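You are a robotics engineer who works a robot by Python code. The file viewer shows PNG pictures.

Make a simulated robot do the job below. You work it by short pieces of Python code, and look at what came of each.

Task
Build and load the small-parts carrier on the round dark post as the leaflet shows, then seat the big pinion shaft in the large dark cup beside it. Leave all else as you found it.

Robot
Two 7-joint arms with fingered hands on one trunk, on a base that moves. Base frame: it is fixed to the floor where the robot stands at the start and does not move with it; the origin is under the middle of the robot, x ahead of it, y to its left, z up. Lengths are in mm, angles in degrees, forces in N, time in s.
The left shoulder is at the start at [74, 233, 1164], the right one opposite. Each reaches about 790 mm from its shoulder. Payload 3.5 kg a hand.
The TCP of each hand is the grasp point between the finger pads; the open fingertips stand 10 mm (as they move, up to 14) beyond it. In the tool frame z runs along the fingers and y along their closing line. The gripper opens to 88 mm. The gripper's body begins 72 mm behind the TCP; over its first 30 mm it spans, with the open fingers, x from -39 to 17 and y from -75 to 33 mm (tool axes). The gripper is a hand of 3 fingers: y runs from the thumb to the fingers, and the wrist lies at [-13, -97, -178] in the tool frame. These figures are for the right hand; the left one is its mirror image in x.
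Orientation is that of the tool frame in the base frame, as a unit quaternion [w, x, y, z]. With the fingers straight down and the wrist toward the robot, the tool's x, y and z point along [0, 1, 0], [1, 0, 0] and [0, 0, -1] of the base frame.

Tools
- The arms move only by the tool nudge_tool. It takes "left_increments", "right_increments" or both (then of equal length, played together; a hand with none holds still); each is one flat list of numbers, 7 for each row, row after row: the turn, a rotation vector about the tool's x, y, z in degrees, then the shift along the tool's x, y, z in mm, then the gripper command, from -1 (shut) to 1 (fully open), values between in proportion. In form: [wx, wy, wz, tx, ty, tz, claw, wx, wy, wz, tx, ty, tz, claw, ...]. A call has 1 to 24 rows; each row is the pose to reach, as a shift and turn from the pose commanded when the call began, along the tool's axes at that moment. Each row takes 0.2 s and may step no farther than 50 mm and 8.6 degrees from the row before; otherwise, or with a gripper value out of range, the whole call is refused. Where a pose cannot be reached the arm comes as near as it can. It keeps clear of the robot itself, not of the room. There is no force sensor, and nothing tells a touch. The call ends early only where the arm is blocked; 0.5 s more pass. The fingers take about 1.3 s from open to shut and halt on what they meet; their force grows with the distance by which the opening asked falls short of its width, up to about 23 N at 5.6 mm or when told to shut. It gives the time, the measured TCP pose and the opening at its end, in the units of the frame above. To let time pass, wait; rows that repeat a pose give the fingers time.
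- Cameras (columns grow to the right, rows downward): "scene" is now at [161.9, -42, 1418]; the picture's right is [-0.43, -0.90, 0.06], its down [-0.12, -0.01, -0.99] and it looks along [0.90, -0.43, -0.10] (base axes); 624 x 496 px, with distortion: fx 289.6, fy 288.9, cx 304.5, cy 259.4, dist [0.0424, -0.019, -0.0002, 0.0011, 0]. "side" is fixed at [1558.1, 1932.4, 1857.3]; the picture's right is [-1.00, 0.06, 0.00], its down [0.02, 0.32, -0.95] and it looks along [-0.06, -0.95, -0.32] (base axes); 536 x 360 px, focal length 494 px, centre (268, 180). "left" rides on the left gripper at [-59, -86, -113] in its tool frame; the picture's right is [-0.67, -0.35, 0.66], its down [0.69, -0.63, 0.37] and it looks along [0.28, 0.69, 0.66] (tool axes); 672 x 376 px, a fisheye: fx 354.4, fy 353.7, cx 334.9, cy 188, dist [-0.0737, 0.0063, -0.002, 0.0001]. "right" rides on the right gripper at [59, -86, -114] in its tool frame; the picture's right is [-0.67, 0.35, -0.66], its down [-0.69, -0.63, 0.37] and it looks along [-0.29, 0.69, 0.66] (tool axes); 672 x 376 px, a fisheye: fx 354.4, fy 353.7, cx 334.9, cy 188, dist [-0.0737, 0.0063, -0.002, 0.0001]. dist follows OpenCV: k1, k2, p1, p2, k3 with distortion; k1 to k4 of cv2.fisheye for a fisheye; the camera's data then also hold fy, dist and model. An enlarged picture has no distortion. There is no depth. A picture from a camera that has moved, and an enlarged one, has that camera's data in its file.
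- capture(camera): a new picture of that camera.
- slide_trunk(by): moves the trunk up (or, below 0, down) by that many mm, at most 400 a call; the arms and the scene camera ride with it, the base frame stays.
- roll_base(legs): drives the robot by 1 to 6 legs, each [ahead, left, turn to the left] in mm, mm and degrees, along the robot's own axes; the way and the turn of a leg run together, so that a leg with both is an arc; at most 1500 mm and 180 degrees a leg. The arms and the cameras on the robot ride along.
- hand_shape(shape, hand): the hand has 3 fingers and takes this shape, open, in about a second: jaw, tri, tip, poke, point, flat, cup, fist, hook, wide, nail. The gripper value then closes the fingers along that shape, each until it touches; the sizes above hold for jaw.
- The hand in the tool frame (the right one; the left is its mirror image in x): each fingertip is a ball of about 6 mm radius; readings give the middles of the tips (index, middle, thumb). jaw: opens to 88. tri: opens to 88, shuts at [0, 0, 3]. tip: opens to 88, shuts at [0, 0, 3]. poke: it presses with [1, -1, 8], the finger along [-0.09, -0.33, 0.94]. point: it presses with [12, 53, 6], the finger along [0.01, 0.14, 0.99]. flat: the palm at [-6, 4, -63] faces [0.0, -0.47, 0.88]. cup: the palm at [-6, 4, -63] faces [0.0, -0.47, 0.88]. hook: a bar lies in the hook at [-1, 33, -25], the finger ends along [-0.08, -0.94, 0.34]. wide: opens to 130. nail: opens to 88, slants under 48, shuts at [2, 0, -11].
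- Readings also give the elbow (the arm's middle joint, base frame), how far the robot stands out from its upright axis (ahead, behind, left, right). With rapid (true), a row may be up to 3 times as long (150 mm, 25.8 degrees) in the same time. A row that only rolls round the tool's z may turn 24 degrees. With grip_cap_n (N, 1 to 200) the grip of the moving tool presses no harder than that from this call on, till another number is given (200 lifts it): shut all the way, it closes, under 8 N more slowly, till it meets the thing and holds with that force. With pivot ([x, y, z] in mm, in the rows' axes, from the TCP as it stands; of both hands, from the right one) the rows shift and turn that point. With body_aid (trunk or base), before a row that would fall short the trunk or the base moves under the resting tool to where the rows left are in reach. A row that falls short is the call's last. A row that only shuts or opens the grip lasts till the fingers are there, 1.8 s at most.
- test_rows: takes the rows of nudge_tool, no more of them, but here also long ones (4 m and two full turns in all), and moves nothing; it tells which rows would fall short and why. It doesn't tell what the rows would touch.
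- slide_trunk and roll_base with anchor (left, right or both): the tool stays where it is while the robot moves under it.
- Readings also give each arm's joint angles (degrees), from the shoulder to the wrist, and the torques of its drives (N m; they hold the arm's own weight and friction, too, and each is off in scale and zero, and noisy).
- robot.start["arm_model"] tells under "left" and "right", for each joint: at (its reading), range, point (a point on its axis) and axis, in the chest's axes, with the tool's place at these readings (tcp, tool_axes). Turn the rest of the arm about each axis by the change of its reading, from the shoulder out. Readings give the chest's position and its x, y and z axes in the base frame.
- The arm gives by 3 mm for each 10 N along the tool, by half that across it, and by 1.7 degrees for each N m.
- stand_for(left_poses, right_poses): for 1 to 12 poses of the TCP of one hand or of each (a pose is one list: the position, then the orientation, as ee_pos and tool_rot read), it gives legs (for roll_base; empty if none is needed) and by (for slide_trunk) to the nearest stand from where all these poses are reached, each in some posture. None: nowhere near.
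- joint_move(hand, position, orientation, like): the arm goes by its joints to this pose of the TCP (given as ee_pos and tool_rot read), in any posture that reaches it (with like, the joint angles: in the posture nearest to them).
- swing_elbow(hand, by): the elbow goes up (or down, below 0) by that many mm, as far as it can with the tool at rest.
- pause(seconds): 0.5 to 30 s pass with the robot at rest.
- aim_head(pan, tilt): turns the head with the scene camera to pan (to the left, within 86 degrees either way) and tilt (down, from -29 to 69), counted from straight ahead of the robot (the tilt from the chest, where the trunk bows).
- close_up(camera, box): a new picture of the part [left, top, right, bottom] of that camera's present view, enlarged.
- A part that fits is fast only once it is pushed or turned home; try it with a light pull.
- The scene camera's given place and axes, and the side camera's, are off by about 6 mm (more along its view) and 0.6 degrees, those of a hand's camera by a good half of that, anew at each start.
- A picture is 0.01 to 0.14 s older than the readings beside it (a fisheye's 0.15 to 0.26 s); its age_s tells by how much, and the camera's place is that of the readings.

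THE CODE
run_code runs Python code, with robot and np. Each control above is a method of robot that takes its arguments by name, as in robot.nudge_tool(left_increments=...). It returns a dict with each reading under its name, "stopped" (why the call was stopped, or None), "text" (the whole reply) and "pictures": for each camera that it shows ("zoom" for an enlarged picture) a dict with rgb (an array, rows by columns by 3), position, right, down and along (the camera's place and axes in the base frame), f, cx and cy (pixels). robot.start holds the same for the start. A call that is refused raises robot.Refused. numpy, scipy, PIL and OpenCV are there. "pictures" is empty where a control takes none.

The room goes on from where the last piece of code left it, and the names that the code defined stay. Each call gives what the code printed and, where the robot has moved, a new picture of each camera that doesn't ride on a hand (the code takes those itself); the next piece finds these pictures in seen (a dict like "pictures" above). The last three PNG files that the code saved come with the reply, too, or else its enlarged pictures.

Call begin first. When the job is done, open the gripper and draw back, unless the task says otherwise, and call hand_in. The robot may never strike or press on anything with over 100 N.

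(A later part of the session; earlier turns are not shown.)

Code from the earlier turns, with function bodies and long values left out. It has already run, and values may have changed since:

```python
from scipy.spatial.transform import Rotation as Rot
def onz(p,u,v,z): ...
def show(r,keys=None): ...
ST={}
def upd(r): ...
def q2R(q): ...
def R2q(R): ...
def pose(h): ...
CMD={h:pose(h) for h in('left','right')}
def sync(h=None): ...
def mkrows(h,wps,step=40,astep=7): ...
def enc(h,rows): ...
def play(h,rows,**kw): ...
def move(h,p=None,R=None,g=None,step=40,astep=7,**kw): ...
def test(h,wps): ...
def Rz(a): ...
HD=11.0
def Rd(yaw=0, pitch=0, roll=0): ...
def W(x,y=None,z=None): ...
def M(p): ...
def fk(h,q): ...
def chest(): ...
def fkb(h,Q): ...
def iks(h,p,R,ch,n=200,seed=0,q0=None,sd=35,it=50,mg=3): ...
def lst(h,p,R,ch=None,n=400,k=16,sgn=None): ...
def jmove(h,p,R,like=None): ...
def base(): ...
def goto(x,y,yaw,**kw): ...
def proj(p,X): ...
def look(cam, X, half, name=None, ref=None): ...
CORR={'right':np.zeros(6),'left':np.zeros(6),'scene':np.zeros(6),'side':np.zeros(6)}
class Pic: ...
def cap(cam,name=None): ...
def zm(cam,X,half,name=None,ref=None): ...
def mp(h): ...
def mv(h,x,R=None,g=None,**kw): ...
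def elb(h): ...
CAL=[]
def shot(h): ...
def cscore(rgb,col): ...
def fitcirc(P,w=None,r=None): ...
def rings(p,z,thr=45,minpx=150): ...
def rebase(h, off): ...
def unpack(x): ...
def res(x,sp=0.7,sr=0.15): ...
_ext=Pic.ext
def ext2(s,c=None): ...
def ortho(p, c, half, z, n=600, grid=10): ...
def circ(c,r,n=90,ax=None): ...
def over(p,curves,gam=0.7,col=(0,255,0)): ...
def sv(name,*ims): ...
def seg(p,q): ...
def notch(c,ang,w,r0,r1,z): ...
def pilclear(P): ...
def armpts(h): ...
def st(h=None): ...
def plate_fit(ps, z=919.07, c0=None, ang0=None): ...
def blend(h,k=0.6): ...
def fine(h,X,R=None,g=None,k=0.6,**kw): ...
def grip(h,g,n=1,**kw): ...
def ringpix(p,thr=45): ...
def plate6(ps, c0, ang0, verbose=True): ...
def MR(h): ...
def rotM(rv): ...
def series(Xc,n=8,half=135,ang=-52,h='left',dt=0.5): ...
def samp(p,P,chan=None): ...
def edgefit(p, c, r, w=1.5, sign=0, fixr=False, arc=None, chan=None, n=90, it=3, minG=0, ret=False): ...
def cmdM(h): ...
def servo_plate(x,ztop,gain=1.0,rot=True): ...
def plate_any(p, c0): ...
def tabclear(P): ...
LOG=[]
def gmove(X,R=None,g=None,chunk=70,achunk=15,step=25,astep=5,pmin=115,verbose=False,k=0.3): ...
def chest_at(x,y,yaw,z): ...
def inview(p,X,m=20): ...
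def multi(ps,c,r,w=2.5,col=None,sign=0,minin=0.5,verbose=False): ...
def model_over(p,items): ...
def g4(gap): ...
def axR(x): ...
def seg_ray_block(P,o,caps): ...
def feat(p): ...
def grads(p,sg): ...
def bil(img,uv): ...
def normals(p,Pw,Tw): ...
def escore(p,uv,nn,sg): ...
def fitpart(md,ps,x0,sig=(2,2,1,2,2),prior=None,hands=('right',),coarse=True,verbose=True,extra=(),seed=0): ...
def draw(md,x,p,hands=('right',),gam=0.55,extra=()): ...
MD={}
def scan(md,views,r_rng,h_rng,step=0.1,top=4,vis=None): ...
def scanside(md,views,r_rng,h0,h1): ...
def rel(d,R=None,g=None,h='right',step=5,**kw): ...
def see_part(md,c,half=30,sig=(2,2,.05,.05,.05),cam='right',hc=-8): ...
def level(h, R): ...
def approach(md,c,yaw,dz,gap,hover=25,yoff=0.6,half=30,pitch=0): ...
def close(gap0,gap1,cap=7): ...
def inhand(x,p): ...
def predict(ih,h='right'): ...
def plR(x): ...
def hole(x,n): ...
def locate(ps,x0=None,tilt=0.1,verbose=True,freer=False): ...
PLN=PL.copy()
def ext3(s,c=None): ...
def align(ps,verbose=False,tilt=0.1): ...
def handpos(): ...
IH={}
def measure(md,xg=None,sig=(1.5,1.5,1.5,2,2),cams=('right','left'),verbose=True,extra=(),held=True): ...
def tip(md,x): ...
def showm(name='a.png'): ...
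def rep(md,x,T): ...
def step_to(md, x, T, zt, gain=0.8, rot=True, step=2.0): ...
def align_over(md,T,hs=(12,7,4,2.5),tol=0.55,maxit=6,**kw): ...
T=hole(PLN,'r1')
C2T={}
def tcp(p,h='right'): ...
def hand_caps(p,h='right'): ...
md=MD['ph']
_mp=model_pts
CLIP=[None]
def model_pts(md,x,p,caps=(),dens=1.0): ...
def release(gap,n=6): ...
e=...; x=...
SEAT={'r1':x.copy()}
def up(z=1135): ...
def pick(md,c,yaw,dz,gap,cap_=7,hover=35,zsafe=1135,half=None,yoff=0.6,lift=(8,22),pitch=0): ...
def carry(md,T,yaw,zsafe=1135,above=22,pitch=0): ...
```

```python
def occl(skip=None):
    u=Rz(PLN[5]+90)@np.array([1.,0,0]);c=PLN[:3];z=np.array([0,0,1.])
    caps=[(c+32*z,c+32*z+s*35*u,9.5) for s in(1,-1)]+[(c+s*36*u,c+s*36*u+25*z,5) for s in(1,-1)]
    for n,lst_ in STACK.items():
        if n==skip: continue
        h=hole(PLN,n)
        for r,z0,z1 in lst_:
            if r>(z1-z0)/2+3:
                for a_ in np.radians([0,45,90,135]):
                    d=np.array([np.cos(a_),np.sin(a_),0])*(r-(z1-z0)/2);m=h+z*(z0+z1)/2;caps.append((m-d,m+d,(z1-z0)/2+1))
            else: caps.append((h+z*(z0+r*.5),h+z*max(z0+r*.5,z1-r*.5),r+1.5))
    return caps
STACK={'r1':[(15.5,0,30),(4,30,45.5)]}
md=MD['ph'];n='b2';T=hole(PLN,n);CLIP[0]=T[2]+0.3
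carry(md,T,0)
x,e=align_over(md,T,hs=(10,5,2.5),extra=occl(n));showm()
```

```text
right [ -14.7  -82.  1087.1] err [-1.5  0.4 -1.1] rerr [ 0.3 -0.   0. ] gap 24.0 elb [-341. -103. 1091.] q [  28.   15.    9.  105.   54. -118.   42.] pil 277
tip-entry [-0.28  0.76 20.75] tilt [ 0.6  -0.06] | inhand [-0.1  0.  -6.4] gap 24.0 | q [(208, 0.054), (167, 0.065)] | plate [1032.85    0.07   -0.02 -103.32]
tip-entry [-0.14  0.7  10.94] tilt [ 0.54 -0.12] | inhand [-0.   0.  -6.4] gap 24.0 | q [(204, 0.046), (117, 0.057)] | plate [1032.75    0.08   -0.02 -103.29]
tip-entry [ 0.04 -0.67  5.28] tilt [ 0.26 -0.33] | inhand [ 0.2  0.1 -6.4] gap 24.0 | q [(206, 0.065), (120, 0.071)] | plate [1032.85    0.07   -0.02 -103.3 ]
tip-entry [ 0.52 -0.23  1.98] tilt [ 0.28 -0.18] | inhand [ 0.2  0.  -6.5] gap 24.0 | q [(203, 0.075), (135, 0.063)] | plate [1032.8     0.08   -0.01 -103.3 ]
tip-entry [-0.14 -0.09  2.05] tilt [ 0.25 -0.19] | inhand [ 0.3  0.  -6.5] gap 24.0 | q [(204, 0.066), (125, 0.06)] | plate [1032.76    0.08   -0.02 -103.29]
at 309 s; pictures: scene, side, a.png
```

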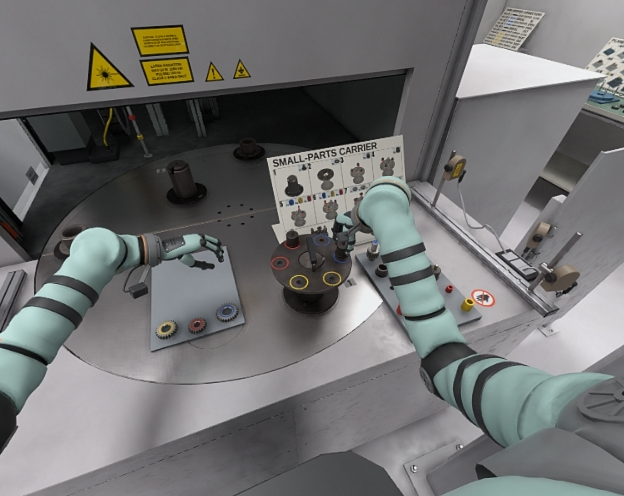

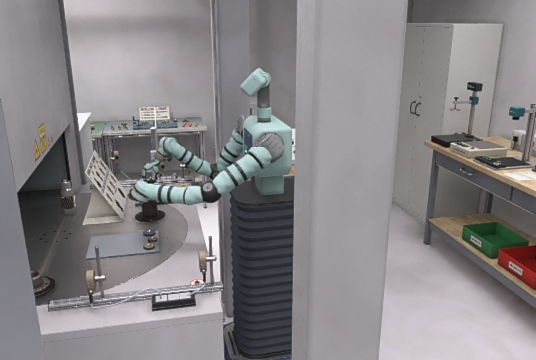

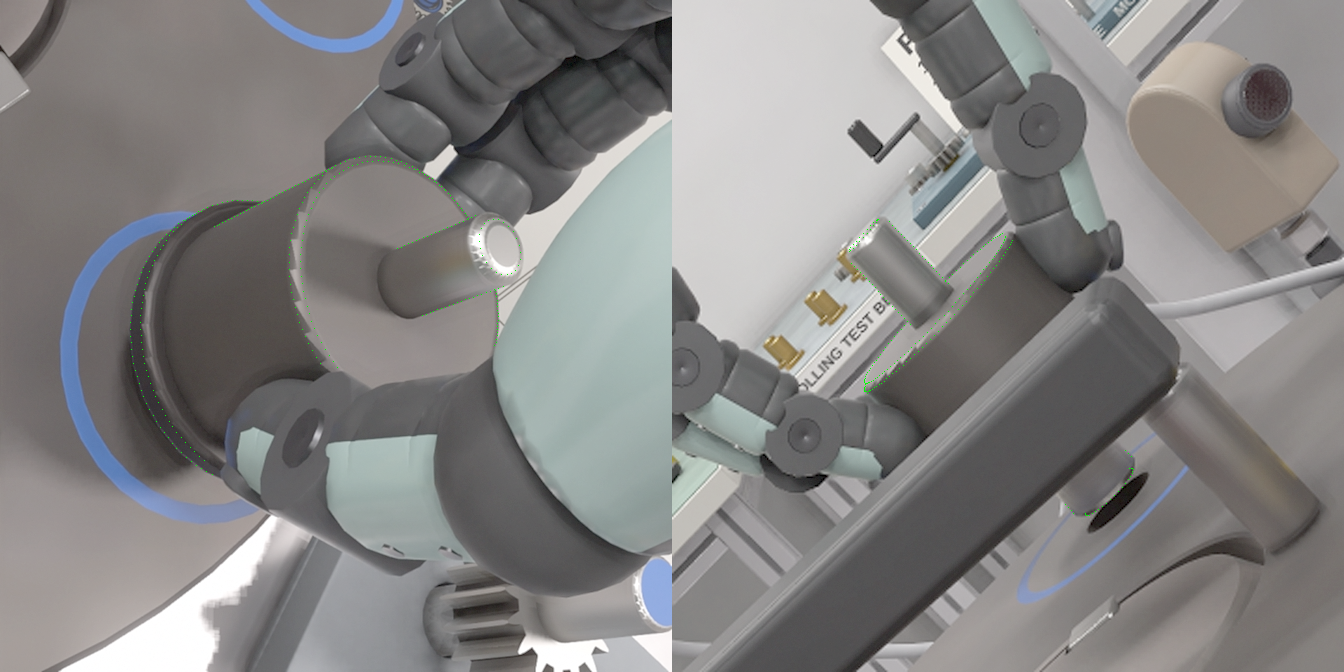

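```python
def push_in(md,T,depth,x,e,gap,extra=(),first=3.0,maxstep=7,**kw):
    ih0=IH['ih'][0].copy()
    rel([-e[0]*.6,-e[1]*.6,-(e[2]+first)],step=1.3);x=measure(md,extra=extra,**kw);e=rep(md,x,T)
    for i in range(8):
        slip=IH['ih'][0][2]-ih0[2]
        if e[2]<-depth+0.6: break
        if slip<-1.3 or np.hypot(*x[3:])>4.5 or np.hypot(*e[:2])>1.6:
            print('NOT IN: slip',slip);showm();return False,x,e
        t,R=tcp(measure.ps[0]);side=R@((IH['ih'][0]-ih0)*[1,1,0]);lean=axR(x)[:,2]*(md['L']+IH['ih'][0][2])
        d=np.clip(side[:2]*.6-lean[:2]*.4,-1,1)
        rel([d[0],d[1],-min(maxstep,e[2]+depth)],step=1.3);x=measure(md,extra=extra,**kw);e=rep(md,x,T)
    else:
        showm();return False,x,e
    release(gap);x=measure(md,x,held=False,extra=extra,**kw);e=rep(md,x,T);showm();return True,x,e
ok,x,e=push_in(md,T,9.55,x,e,44,extra=occl(n))
if ok: SEAT[n]=x.copy();STACK[n]=[(15.5,0,30),(4,30,45.5)];up()
```

```text
tip-entry [-0.01  0.71 -1.45] tilt [-0.5  0.7] | inhand [ 0.3  0.1 -6.8] gap 25.5 | q [(206, 0.061), (120, 0.066)] | plate [1032.77    0.07   -0.02 -103.3 ]
tip-entry [-0.16  0.1  -8.36] tilt [-1.64  0.93] | inhand [ 1.  -0.1 -6.9] gap 25.5 | q [(195, 0.074), (130, 0.081)] | plate [1032.72    0.11   -0.02 -103.29]
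tip-entry [-0.24  0.23 -9.35] tilt [-0.56  0.  ] | inhand [ 0.6 -0.  -7.1] gap 25.4 | q [(185, 0.085), (114, 0.065)] | plate [1032.76    0.1    -0.02 -103.3 ]
tip-entry [-0.16  0.27 -9.61] tilt [0.26 0.17] | inhand [ 0.6 -0.  -7.1] gap 42.6 | q [(228, 0.066), (123, 0.065)] | plate [1032.81    0.09   -0.02 -103.3 ]
at 319 s; pictures: scene, side, a.png
```

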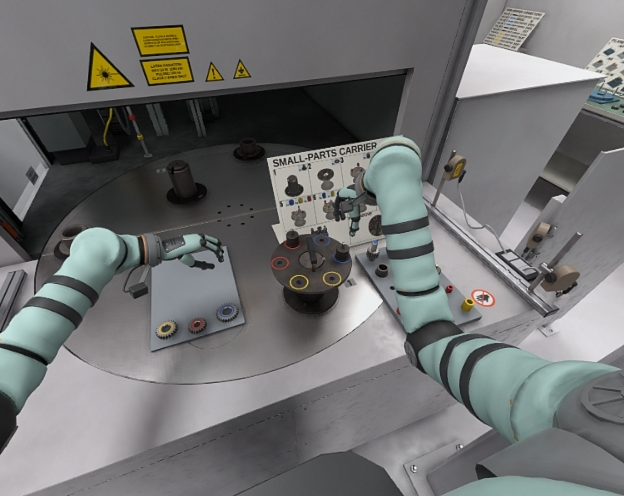

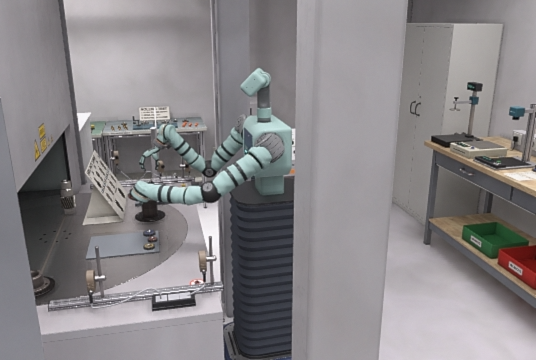

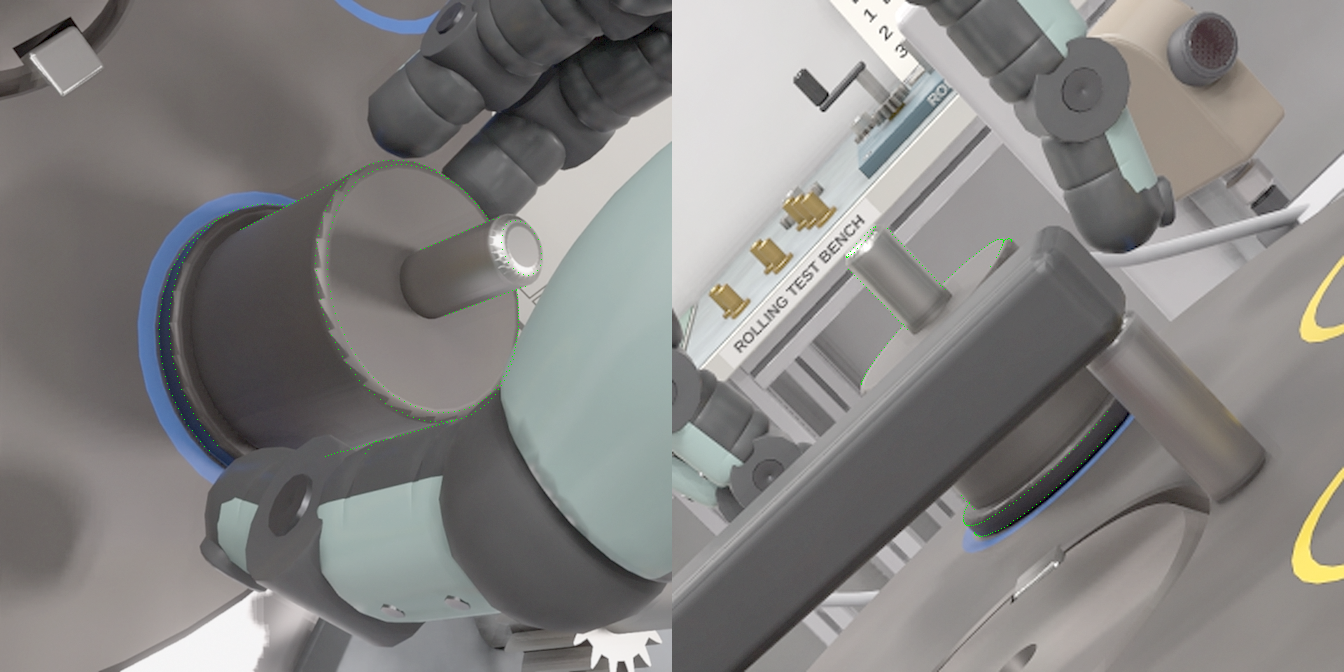

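```python
pick(MD['ph'],[-75.3,-338.5,949.7],-35,-7,44)
md=MD['ph'];n='y1';T=hole(PLN,n);CLIP[0]=T[2]+0.3
print(min(l[2] for l in LOG[-12:]))
carry(md,T,0)
x,e=align_over(md,T,hs=(10,5,2.5),extra=occl(n));showm('b.png')
```

```text
fit [ -75.77 -339.42  949.76    0.63    0.16] sd [0.05 0.1  0.14 0.15 0.11] [(264, 334, 0.063)]
to go [ -0.33  -1.09 -35.75]
fit [ -75.   -337.59  949.74    0.24    0.06] sd [0.04 0.07 0.08 0.14 0.1 ] [(299, 372, 0.047)]
to go [ 2.21  0.08 -0.36]
fit [ -74.89 -338.52  948.58    0.14    0.12] sd [0.07 0.16 0.19 0.16 0.13] [(258, 356, 0.055)]
to go [-0.99  0.76  1.12]
fit [ -74.79 -339.09  948.96    0.32    0.1 ] sd [0.07 0.14 0.17 0.16 0.12] [(275, 360, 0.063)]
to go [-0.02 -0.49 -0.22]
right [ -76.5 -337.7  942.6] err [-1.6  0.7  0.1] rerr [-0.1 -0.1 -0.2] gap 42.6 elb [-422. -175. 1082.] q [ 12.  27.  24.  82.  34. -80.  36.] pil 164
gap 25.9 [[7.5, 17.7, 2.8], [-7.2, 19.3, 3.3], [0.0, -18.9, 2.1]]
fit [ -75.31 -338.59  949.02    0.55    0.25] sd [0.07 0.14 0.17 0.16 0.13] [(232, 280, 0.058)]
in hand (array([-0.17,  0.11, -6.92]), array([-0.  ,  0.01, -1.  ]))
26.4 [[7.6, 17.8, 3.4], [-7.0, 17.5, 3.8], [1.3, -18.5, 2.5]]
fit [ -75.09 -337.75  977.16    1.31    0.05] sd [0.08 0.15 0.19 0.16 0.13] [(230, 276, 0.045)]
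in hand (array([ 0.06,  0.17, -6.62]), array([-0.02,  0.02, -1.  ]))
163.91491241273374
right [ -53.    42.  1089.4] err [-1.8 -1.   1. ] rerr [ 0.  -0.  -0.1] gap 25.0 elb [-340.  -91. 1089.] q [  28.   16.  -14.  115.   55. -127.   72.] pil 283
tip-entry [-0.12 -0.41 22.39] tilt [-0.46 -0.98] | inhand [ 0.2 -0.2 -6.2] gap 25.0 | q [(211, 0.073), (190, 0.099)] | plate [1032.9     0.02   -0.02 -103.3 ]
tip-entry [-2.72  0.88  9.84] tilt [0.46 2.01] | inhand [-0.4  0.2 -6.6] gap 27.0 | q [(223, 0.078), (195, 0.094)] | plate [1032.84    0.03   -0.02 -103.29]
tip-entry [1.17 0.67 4.36] tilt [ 0.49 -1.08] | inhand [-0.3  0.  -6.1] gap 24.9 | q [(206, 0.076), (196, 0.079)] | plate [1032.9     0.03   -0.03 -103.3 ]
tip-entry [0.81 0.65 2.31] tilt [ 0.31 -0.4 ] | inhand [ 0.1  0.  -6.1] gap 24.9 | q [(215, 0.079), (191, 0.089)] | plate [1032.79    0.04   -0.04 -103.3 ]
tip-entry [-0.2   0.11  2.36] tilt [ 0.33 -0.34] | inhand [ 0.1 -0.  -6.2] gap 24.9 | q [(212, 0.077), (195, 0.094)] | plate [1032.84    0.03   -0.03 -103.3 ]
at 356 s; pictures: scene, side, a.png, b.png
```

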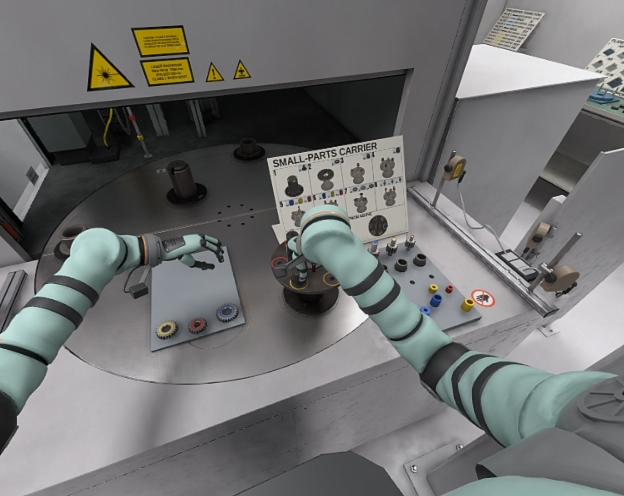

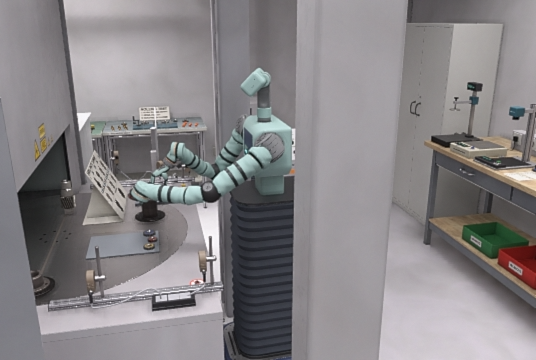

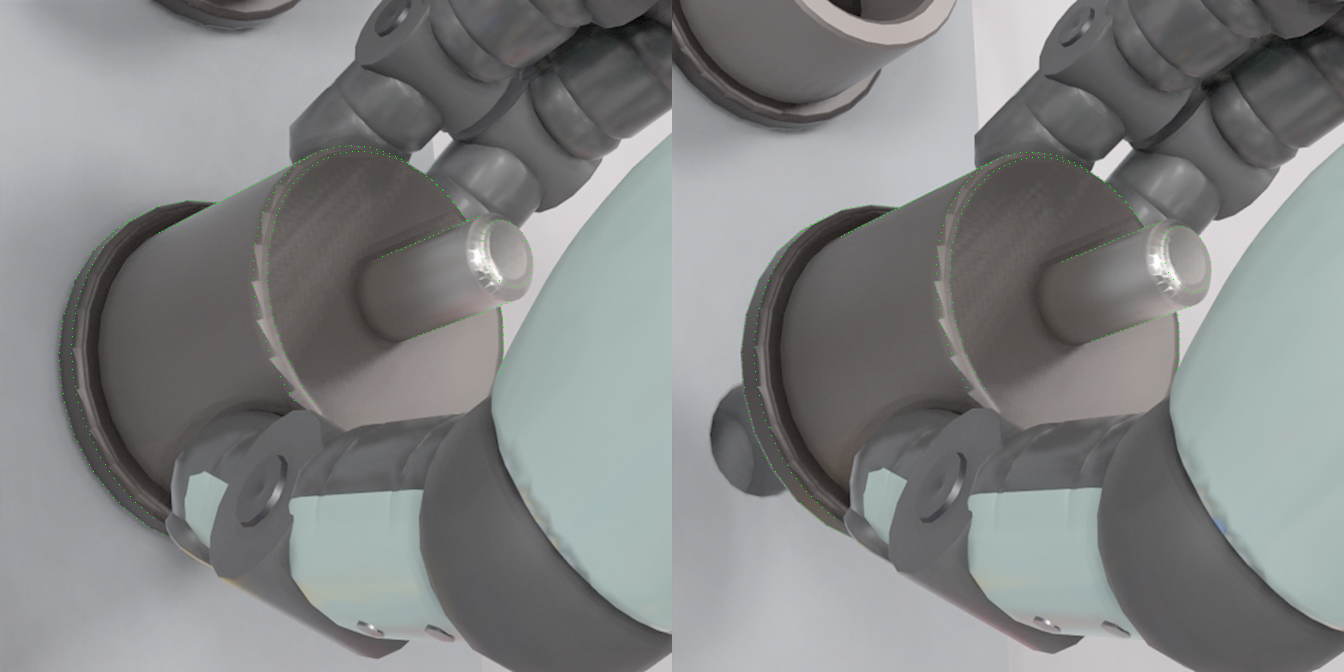

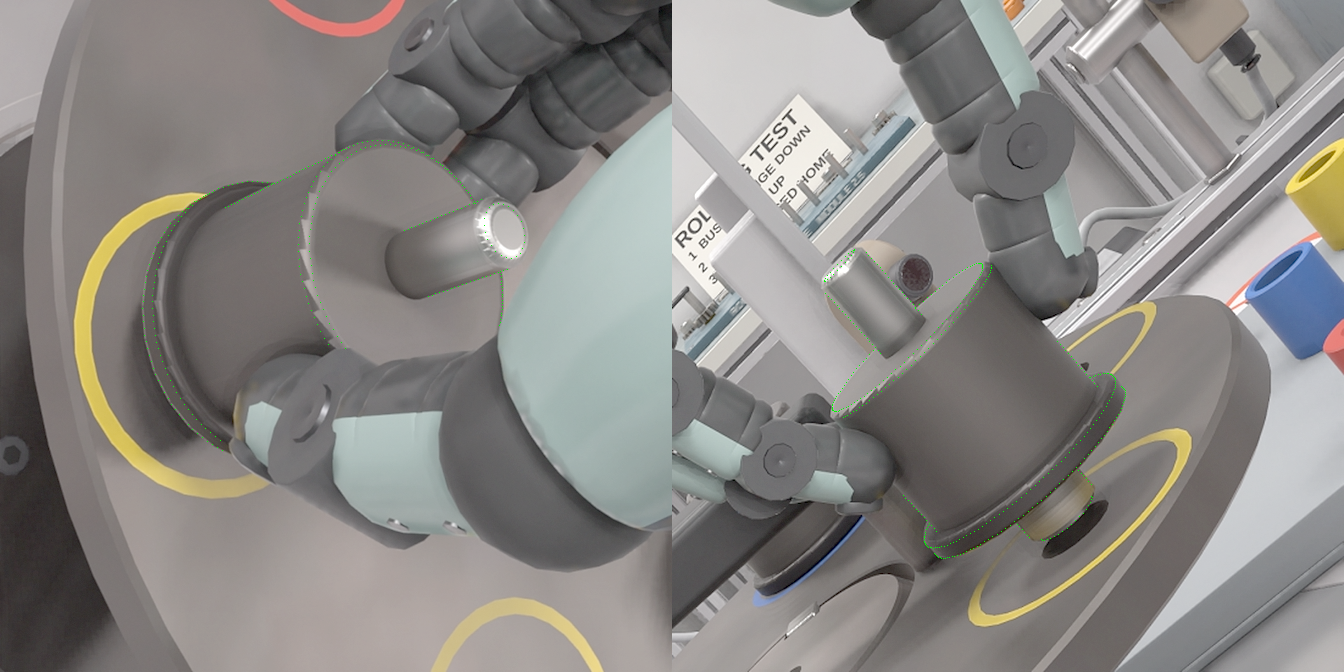

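```python
ok,x,e=push_in(md,T,9.55,x,e,44,extra=occl(n))
if ok:
    SEAT[n]=x.copy();STACK[n]=[(15.5,0,30),(4,30,45.5)];up()
    gmove([-20,60,1130],Rd(0));upd(robot.pause(seconds=.5))
    q=zm('right',hole(PLN,'r2'),16);q2=zm('scene',hole(PLN,'r2'),40)
    sv('b.png',over(q,[],0.5),over(q2,[],0.5))
```

```text
tip-entry [ 0.47  0.58 -1.7 ] tilt [ 0.14 -0.46] | inhand [ 0.1 -0.  -6.1] gap 24.9 | q [(219, 0.083), (202, 0.119)] | plate [1032.85    0.02   -0.03 -103.3 ]
tip-entry [-0.5   0.46 -9.64] tilt [0.83 0.51] | inhand [-0.   0.4 -5.9] gap 25.0 | q [(151, 0.082), (168, 0.098)] | plate [1032.87    0.04   -0.02 -103.33]
tip-entry [ -0.63   0.49 -10.05] tilt [0.77 0.75] | inhand [-0.   0.4 -5.9] gap 43.5 | q [(230, 0.072), (175, 0.097)] | plate [1032.81    0.02   -0.07 -103.27]
at 366 s; pictures: scene, side, a.png, b.png
```

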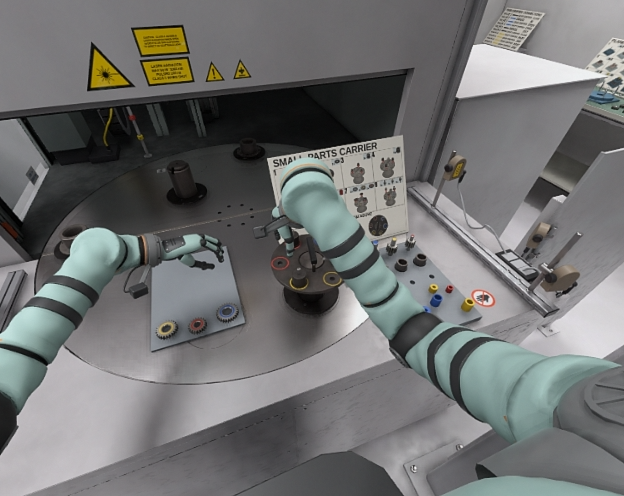

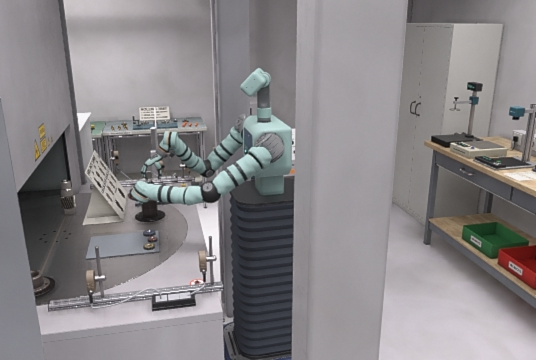

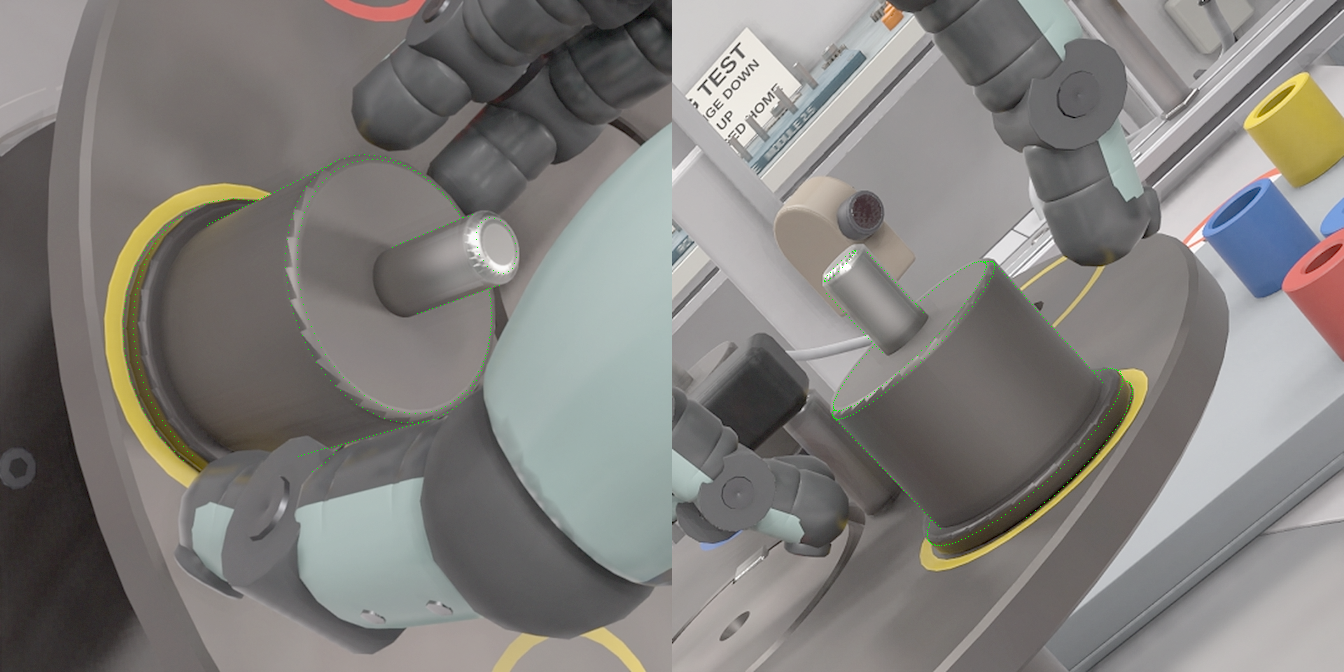

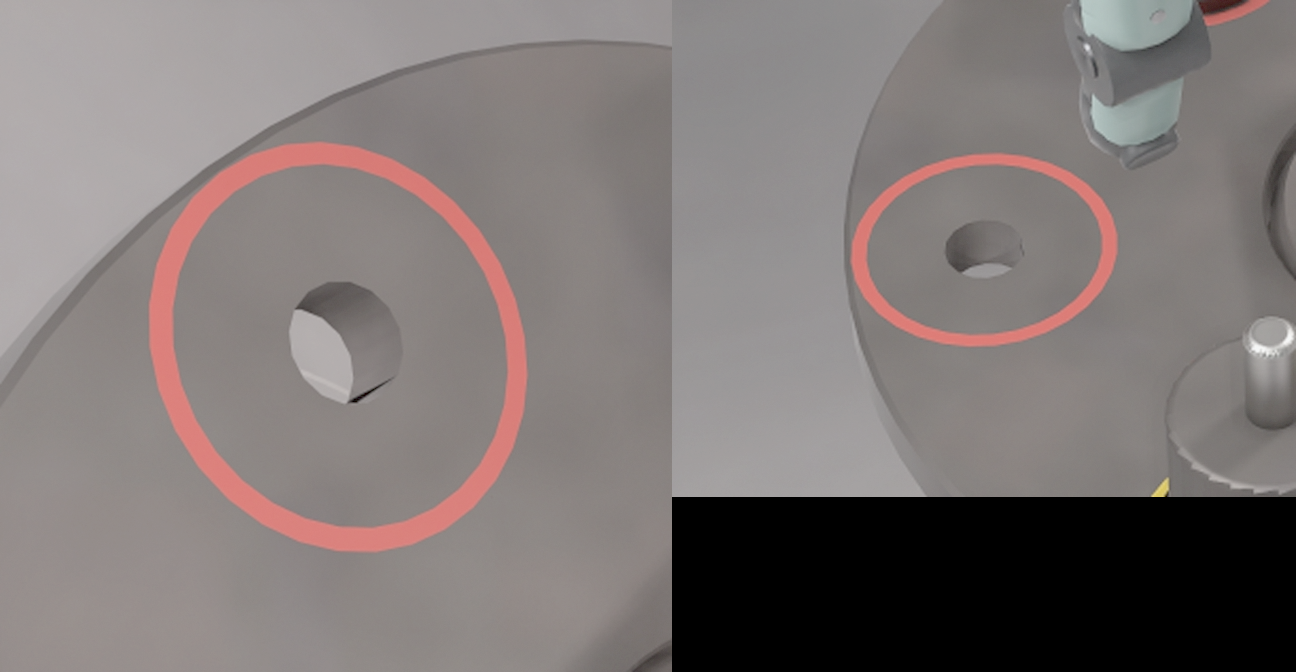

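```python
MD['cup']=dict(circ=[(12.1,0),(11.5,-0.8),(15.35,-0.4),(17.95,-20.9),(17.9,-23.2),(4.8,-33.4)],side=[(15.35,-20.5,-0.5),(5.85,-32.4,-23.7)],solid=[(15.35,-21,0),(17.9,-23.5,-20.9),(5.85,-32.4,-23.5)],bore=[(11.5,-20,0),(12.1,-0.8,0)],r=15.35,H=23.7,L=33.4,hc=-14,half=32)
gmove([-15,-150,1135],Rd(25),verbose=True)
pick(MD['cup'],[-14.8,-215.8,943.5],50,-5,44);st('right')
```

```text
[ -19.    7. 1131.] [-312. -111. 1120.] [  35.   20.   -6.  109.   66. -127.   62.] pil 275 tab 151
[ -17.  -45. 1133.] [-324. -143. 1126.] [  33.   26.   -0.  107.   73. -122.   49.] pil 240 tab 168
[ -16.  -98. 1134.] [-328. -171. 1135.] [  32.   32.    6.  102.   80. -118.   35.] pil 210 tab 191
[ -15. -150. 1135.] [-335. -190. 1146.] [  32.   36.   12.   94.   87. -118.   22.] pil 191 tab 218
fit [ -15.29 -217.11  943.07    0.     -0.14] sd [0.12 0.05 0.19 0.07 0.16] [(294, 327, 0.063)]
to go [ -0.07  -1.69 -36.1 ]
fit [ -14.12 -217.42  942.27   -0.02   -0.09] sd [0.14 0.06 0.18 0.08 0.16] [(304, 347, 0.07)]
to go [-0.42  0.89  0.97]
fit [ -14.63 -216.84  943.32    0.     -0.07] sd [0.13 0.05 0.17 0.07 0.14] [(305, 344, 0.064)]
to go [ 0.29  0.   -0.16]
right [ -15.5 -217.   938.5] err [0.2 0.  0.4] rerr [-0.2  0.2  0.4] gap 43.3 elb [-326. -173. 1135.] q [ 33.  31.  20.  50.  82. -98. -47.] pil 210
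gap 24.8 [[7.2, 18.0, 4.6], [-7.3, 18.4, 3.3], [0.1, -20.8, 2.1]]
fit [ -16.03 -217.61  943.99   -0.37   -0.11] sd [0.24 0.11 0.3  0.21 0.19] [(228, 249, 0.069)]
in hand (array([ 0.22, -0.76, -5.5 ]), array([ 0.01, -0.  , -1.  ]))
24.6 [[7.2, 18.0, 4.6], [-7.3, 18.4, 3.3], [0.1, -20.8, 2.1]]
fit [ -15.59 -215.96  972.53   -0.3    -0.42] sd [0.18 0.08 0.23 0.2  0.17] [(243, 252, 0.058)]
in hand (array([-0.03, -0.46, -4.81]), array([ 0.01, -0.  , -1.  ]))
right [ -15.  -215.9  968.8] err [0.7 1.2 0.7] rerr [-0.2  0.2  0.4] gap 24.6 elb [-329. -179. 1140.] q [  32.   32.   19.   56.   85. -104.  -40.] pil 205
at 386 s; pictures: scene, side, a.png
```

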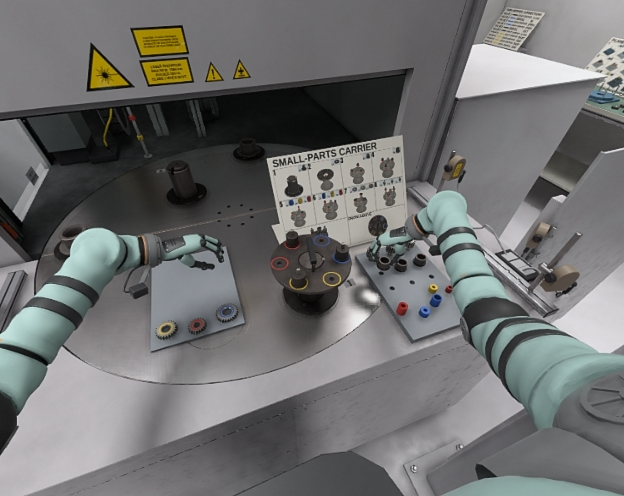

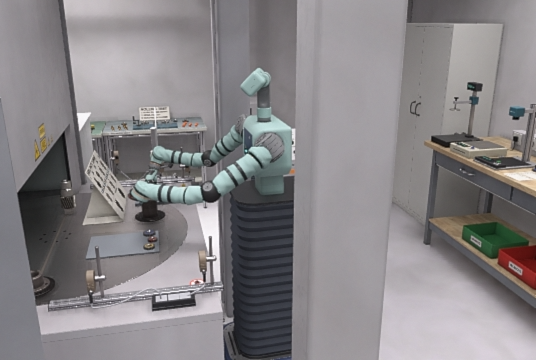

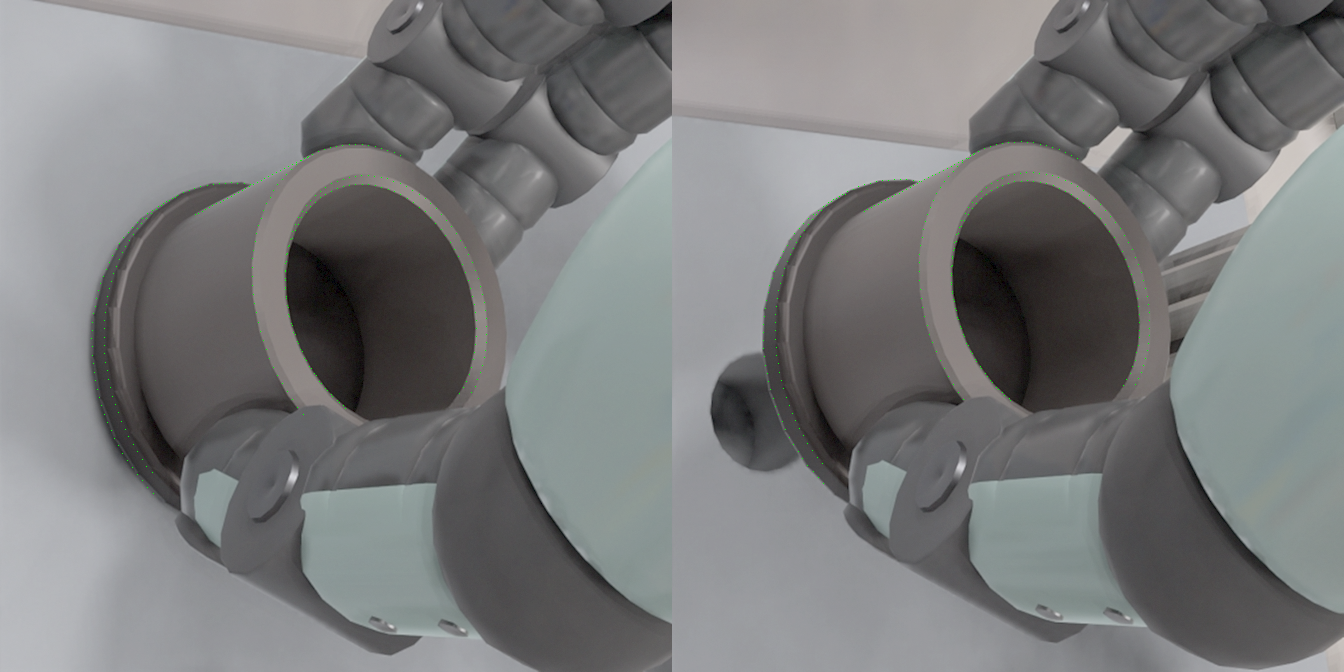

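```python
md=MD['cup'];n='r2';T=hole(PLN,n);CLIP[0]=T[2]+0.3
carry(md,T,0)
x=measure(md,extra=occl(n));e=rep(md,x,T);showm()
ln=measure.ps[1];V_=[(ln,x)]
print(scanside(md,V_,(5,6.5),-31,-28),scan(md,V_,(4,6.2),(-35,-30),vis=(6.0,-32)),scan(md,V_,(17,18.6),(-25,-19.5)))
print(scan(md,[(measure.ps[0],x)],(11,11.8),(-23,-15),vis=(11.3,-17)))
```

```text
right [  21.6   64.8 1083.7] err [ 0.3 -1.2 -0.3] rerr [0.  0.2 0.2] gap 24.6 elb [-297.  -70. 1120.] q [  39.   15.  -16.   95.   48. -113.   64.] pil 311
tip-entry [-0.78 -1.21 22.9 ] tilt [-0.58  0.11] | inhand [-0.1 -0.5 -4.5] gap 24.6 | q [(233, 0.064), (229, 0.059)] | plate [1032.82    0.03   -0.02 -103.3 ]
6.0 [(6.0, -32.4, 0.65), (5.0, -33.4, 0.65), (4.3, -33.0, 0.53), (5.0, -32.8, 0.51)] [(17.7, -23.6, 0.75), (17.8, -20.4, 0.52), (17.1, -19.9, 0.5), (18.4, -19.5, 0.4)]
[(11.8, -18.4, 0.22), (11.0, -17.2, 0.22), (11.1, -18.8, 0.13), (11.1, -16.0, 0.12)]
at 397 s; pictures: scene, side, a.png
```

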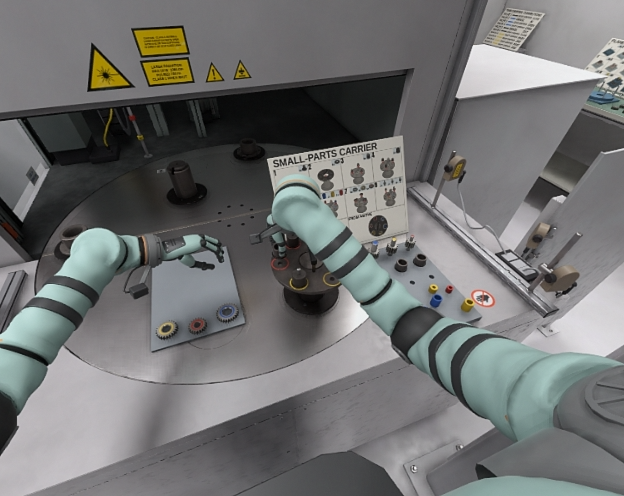

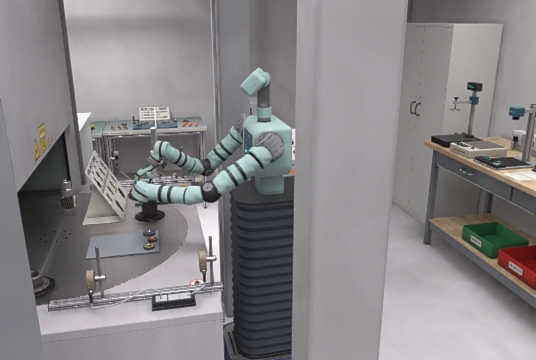

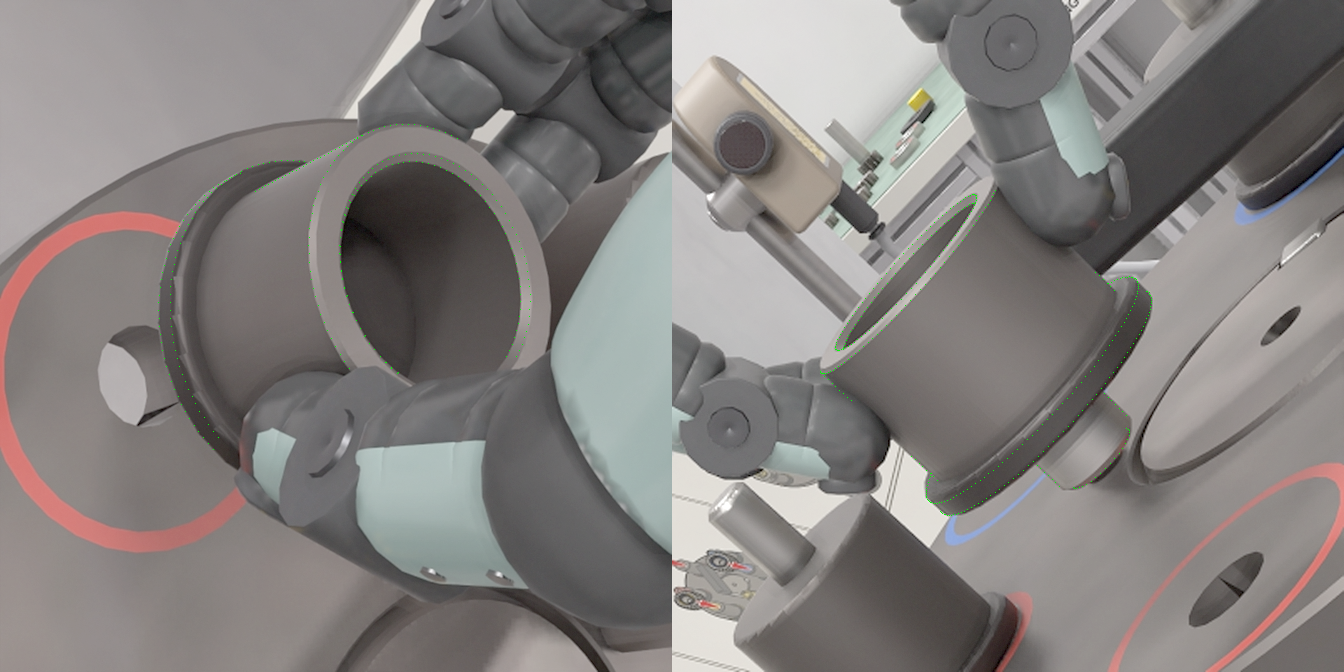

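```python
MD['cup']['circ']=[(12.1,0),(11.5,-0.8),(15.35,-0.4),(17.95,-20.8),(17.85,-23.4),(5.0,-33.4)];MD['cup']['side']=[(15.35,-20.5,-0.5),(5.95,-32.4,-23.8)]
x,e=align_over(md,T,hs=(10,5,2.5),extra=occl(n))
ok,x,e=push_in(md,T,9.55,x,e,44,extra=occl(n))
if ok: SEAT[n]=x.copy();STACK[n]=[(15.5,0,24)];up()
```

```text
tip-entry [-0.7  -1.34 23.03] tilt [-0.66  0.11] | inhand [-0.1 -0.5 -4.5] gap 24.6 | q [(220, 0.061), (263, 0.056)] | plate [1032.85    0.03   -0.01 -103.3 ]
tip-entry [0.31 0.93 9.63] tilt [-0.74  0.12] | inhand [-0.1 -0.5 -4.5] gap 24.6 | q [(221, 0.062), (264, 0.063)] | plate [1032.75    0.04    0.03 -103.29]
tip-entry [0.87 0.08 4.48] tilt [0.21 0.24] | inhand [-0.3 -0.4 -4.5] gap 24.2 | q [(217, 0.079), (263, 0.059)] | plate [1032.75    0.05    0.06 -103.29]
tip-entry [-0.61  0.35  1.87] tilt [0.18 0.23] | inhand [-0.4 -0.4 -4.5] gap 24.2 | q [(220, 0.087), (259, 0.066)] | plate [1032.77    0.05    0.04 -103.29]
tip-entry [ 0.34 -0.62  3.11] tilt [0.21 0.2 ] | inhand [-0.3 -0.3 -4.5] gap 24.2 | q [(218, 0.083), (261, 0.061)] | plate [1032.75    0.06    0.06 -103.28]
tip-entry [-0.28  0.    2.27] tilt [0.21 0.16] | inhand [-0.3 -0.3 -4.5] gap 24.2 | q [(220, 0.077), (266, 0.06)] | plate [1032.75    0.05    0.04 -103.29]
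tip-entry [ 0.35 -0.04 -2.61] tilt [0.14 0.16] | inhand [ 0.  -0.4 -4.5] gap 24.1 | q [(212, 0.069), (237, 0.06)] | plate [1032.78    0.06    0.06 -103.27]
tip-entry [ 0.16  0.08 -8.52] tilt [-0.38  0.31] | inhand [-0.2 -0.3 -4.4] gap 24.3 | q [(210, 0.064), (223, 0.057)] | plate [1032.79    0.03    0.01 -103.3 ]
tip-entry [ 0.38  0.01 -9.59] tilt [-0.4 -0.1] | inhand [-0.3 -0.5 -4.8] gap 24.3 | q [(188, 0.06), (202, 0.043)] | plate [1032.77    0.01    0.07 -103.28]
tip-entry [ 0.42 -0.07 -9.63] tilt [-0.39 -0.23] | inhand [-0.3 -0.5 -4.8] gap 42.3 | q [(228, 0.065), (239, 0.049)] | plate [1032.76    0.02    0.02 -103.3 ]
at 414 s; pictures: scene, side, a.png
```

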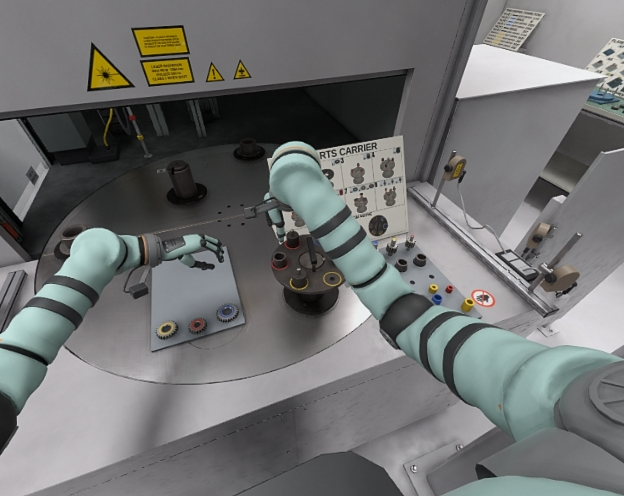

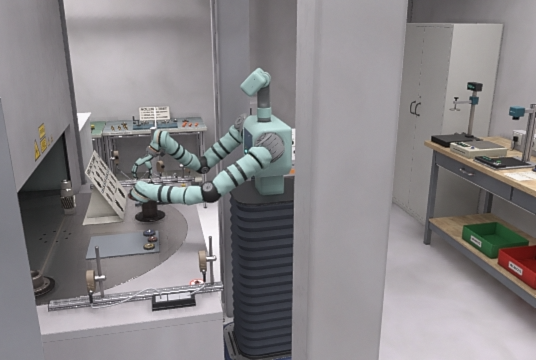

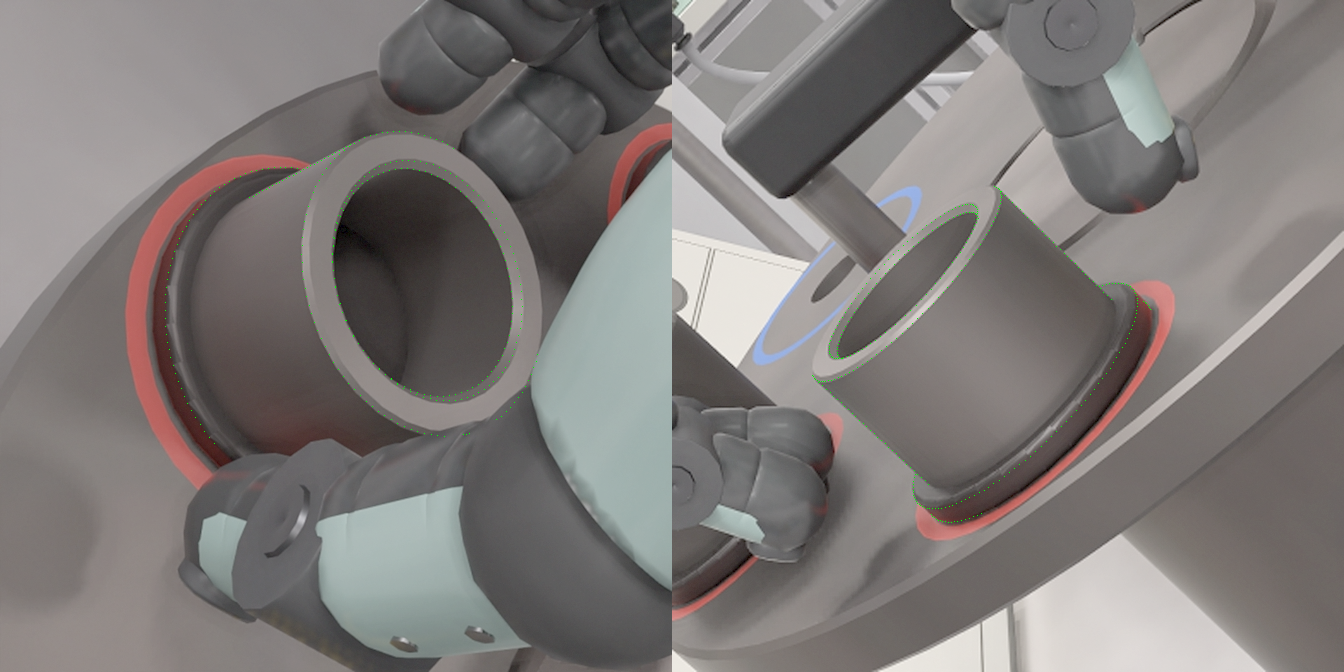

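```python
gmove([-16,-200,1135],Rd(-20))
pick(MD['cup'],[-16.3,-277.3,943.5],-45,-5,44)
md=MD['cup'];n='b1';T=hole(PLN,n);CLIP[0]=T[2]+0.3
carry(md,T,0)
x,e=align_over(md,T,hs=(10,5,2.5),extra=occl(n));showm('b.png')
```

```text
fit [ -15.53 -278.37  942.92   -0.06    0.01] sd [0.04 0.12 0.19 0.12 0.07] [(314, 335, 0.065)]
to go [  0.98  -1.03 -35.08]
fit [ -15.81 -277.94  942.91   -0.1    -0.  ] sd [0.03 0.06 0.07 0.16 0.07] [(304, 334, 0.061)]
to go [ 0.44 -0.6  -1.84]
fit [ -16.12 -277.65  943.09   -0.08   -0.01] sd [0.04 0.13 0.16 0.15 0.07] [(297, 330, 0.059)]
to go [ 0.2   0.39 -0.04]
right [ -16.1 -277.3  938. ] err [-0.8  1.2  0.9] rerr [-0.   0.1  0.1] gap 42.5 elb [-384. -185. 1108.] q [ 21.  32.   2.  74.  29. -82.  68.] pil 186
gap 26.4 [[7.6, 18.3, 3.0], [-7.1, 18.8, 3.0], [0.0, -20.4, 2.0]]
fit [ -17.18 -275.93  943.24    3.67    0.9 ] sd [0.09 0.22 0.29 0.24 0.3 ] [(162, 246, 0.095)]
in hand (array([ 0.89, -1.47, -5.22]), array([-0.03,  0.06, -1.  ]))
25.6 [[7.6, 18.3, 3.0], [-7.1, 18.8, 3.0], [1.0, -19.8, 3.3]]
fit [ -15.55 -276.41  971.14    3.53    0.18] sd [0.1  0.26 0.33 0.25 0.32] [(147, 238, 0.081)]
in hand (array([ 1.08, -1.45, -4.88]), array([-0.04,  0.05, -1.  ]))
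right [  60.4  -61.8 1083.5] err [-1.4  0.8 -0.4] rerr [ 0.1  0.1 -0.1] gap 24.6 elb [-295. -125. 1141.] q [  39.   24.   -3.   85.   52. -102.   44.] pil 270
tip-entry [ 2.01 -2.87 22.2 ] tilt [-2.38  1.  ] | inhand [ 0.6  0.  -4.5] gap 24.6 | q [(211, 0.06), (189, 0.071)] | plate [1032.77    0.07    0.02 -103.3 ]
tip-entry [ 0.3   0.47 11.38] tilt [ 2.05 -0.75] | inhand [ 0.8 -0.3 -4.7] gap 25.4 | q [(221, 0.065), (184, 0.056)] | plate [1032.75    0.06    0.02 -103.29]
tip-entry [-0.14  2.34  4.53] tilt [ 0.79 -0.12] | inhand [ 0.8 -0.3 -4.6] gap 25.4 | q [(222, 0.067), (198, 0.066)] | plate [1032.73    0.05    0.02 -103.29]
tip-entry [-1.06  0.81  2.48] tilt [-0.   -0.07] | inhand [ 0.7 -0.3 -4.6] gap 25.4 | q [(222, 0.06), (188, 0.064)] | plate [1032.72    0.06    0.02 -103.29]
tip-entry [-0.27 -0.66  1.66] tilt [-0.36  0.13] | inhand [ 0.8 -0.2 -4.6] gap 25.6 | q [(226, 0.078), (195, 0.076)] | plate [1032.75    0.04    0.01 -103.29]
tip-entry [0.49 0.16 1.79] tilt [-0.3   0.11] | inhand [ 0.8 -0.2 -4.6] gap 25.6 | q [(223, 0.075), (190, 0.063)] | plate [1032.7     0.05    0.02 -103.3 ]
at 451 s; pictures: scene, side, a.png, b.png
```

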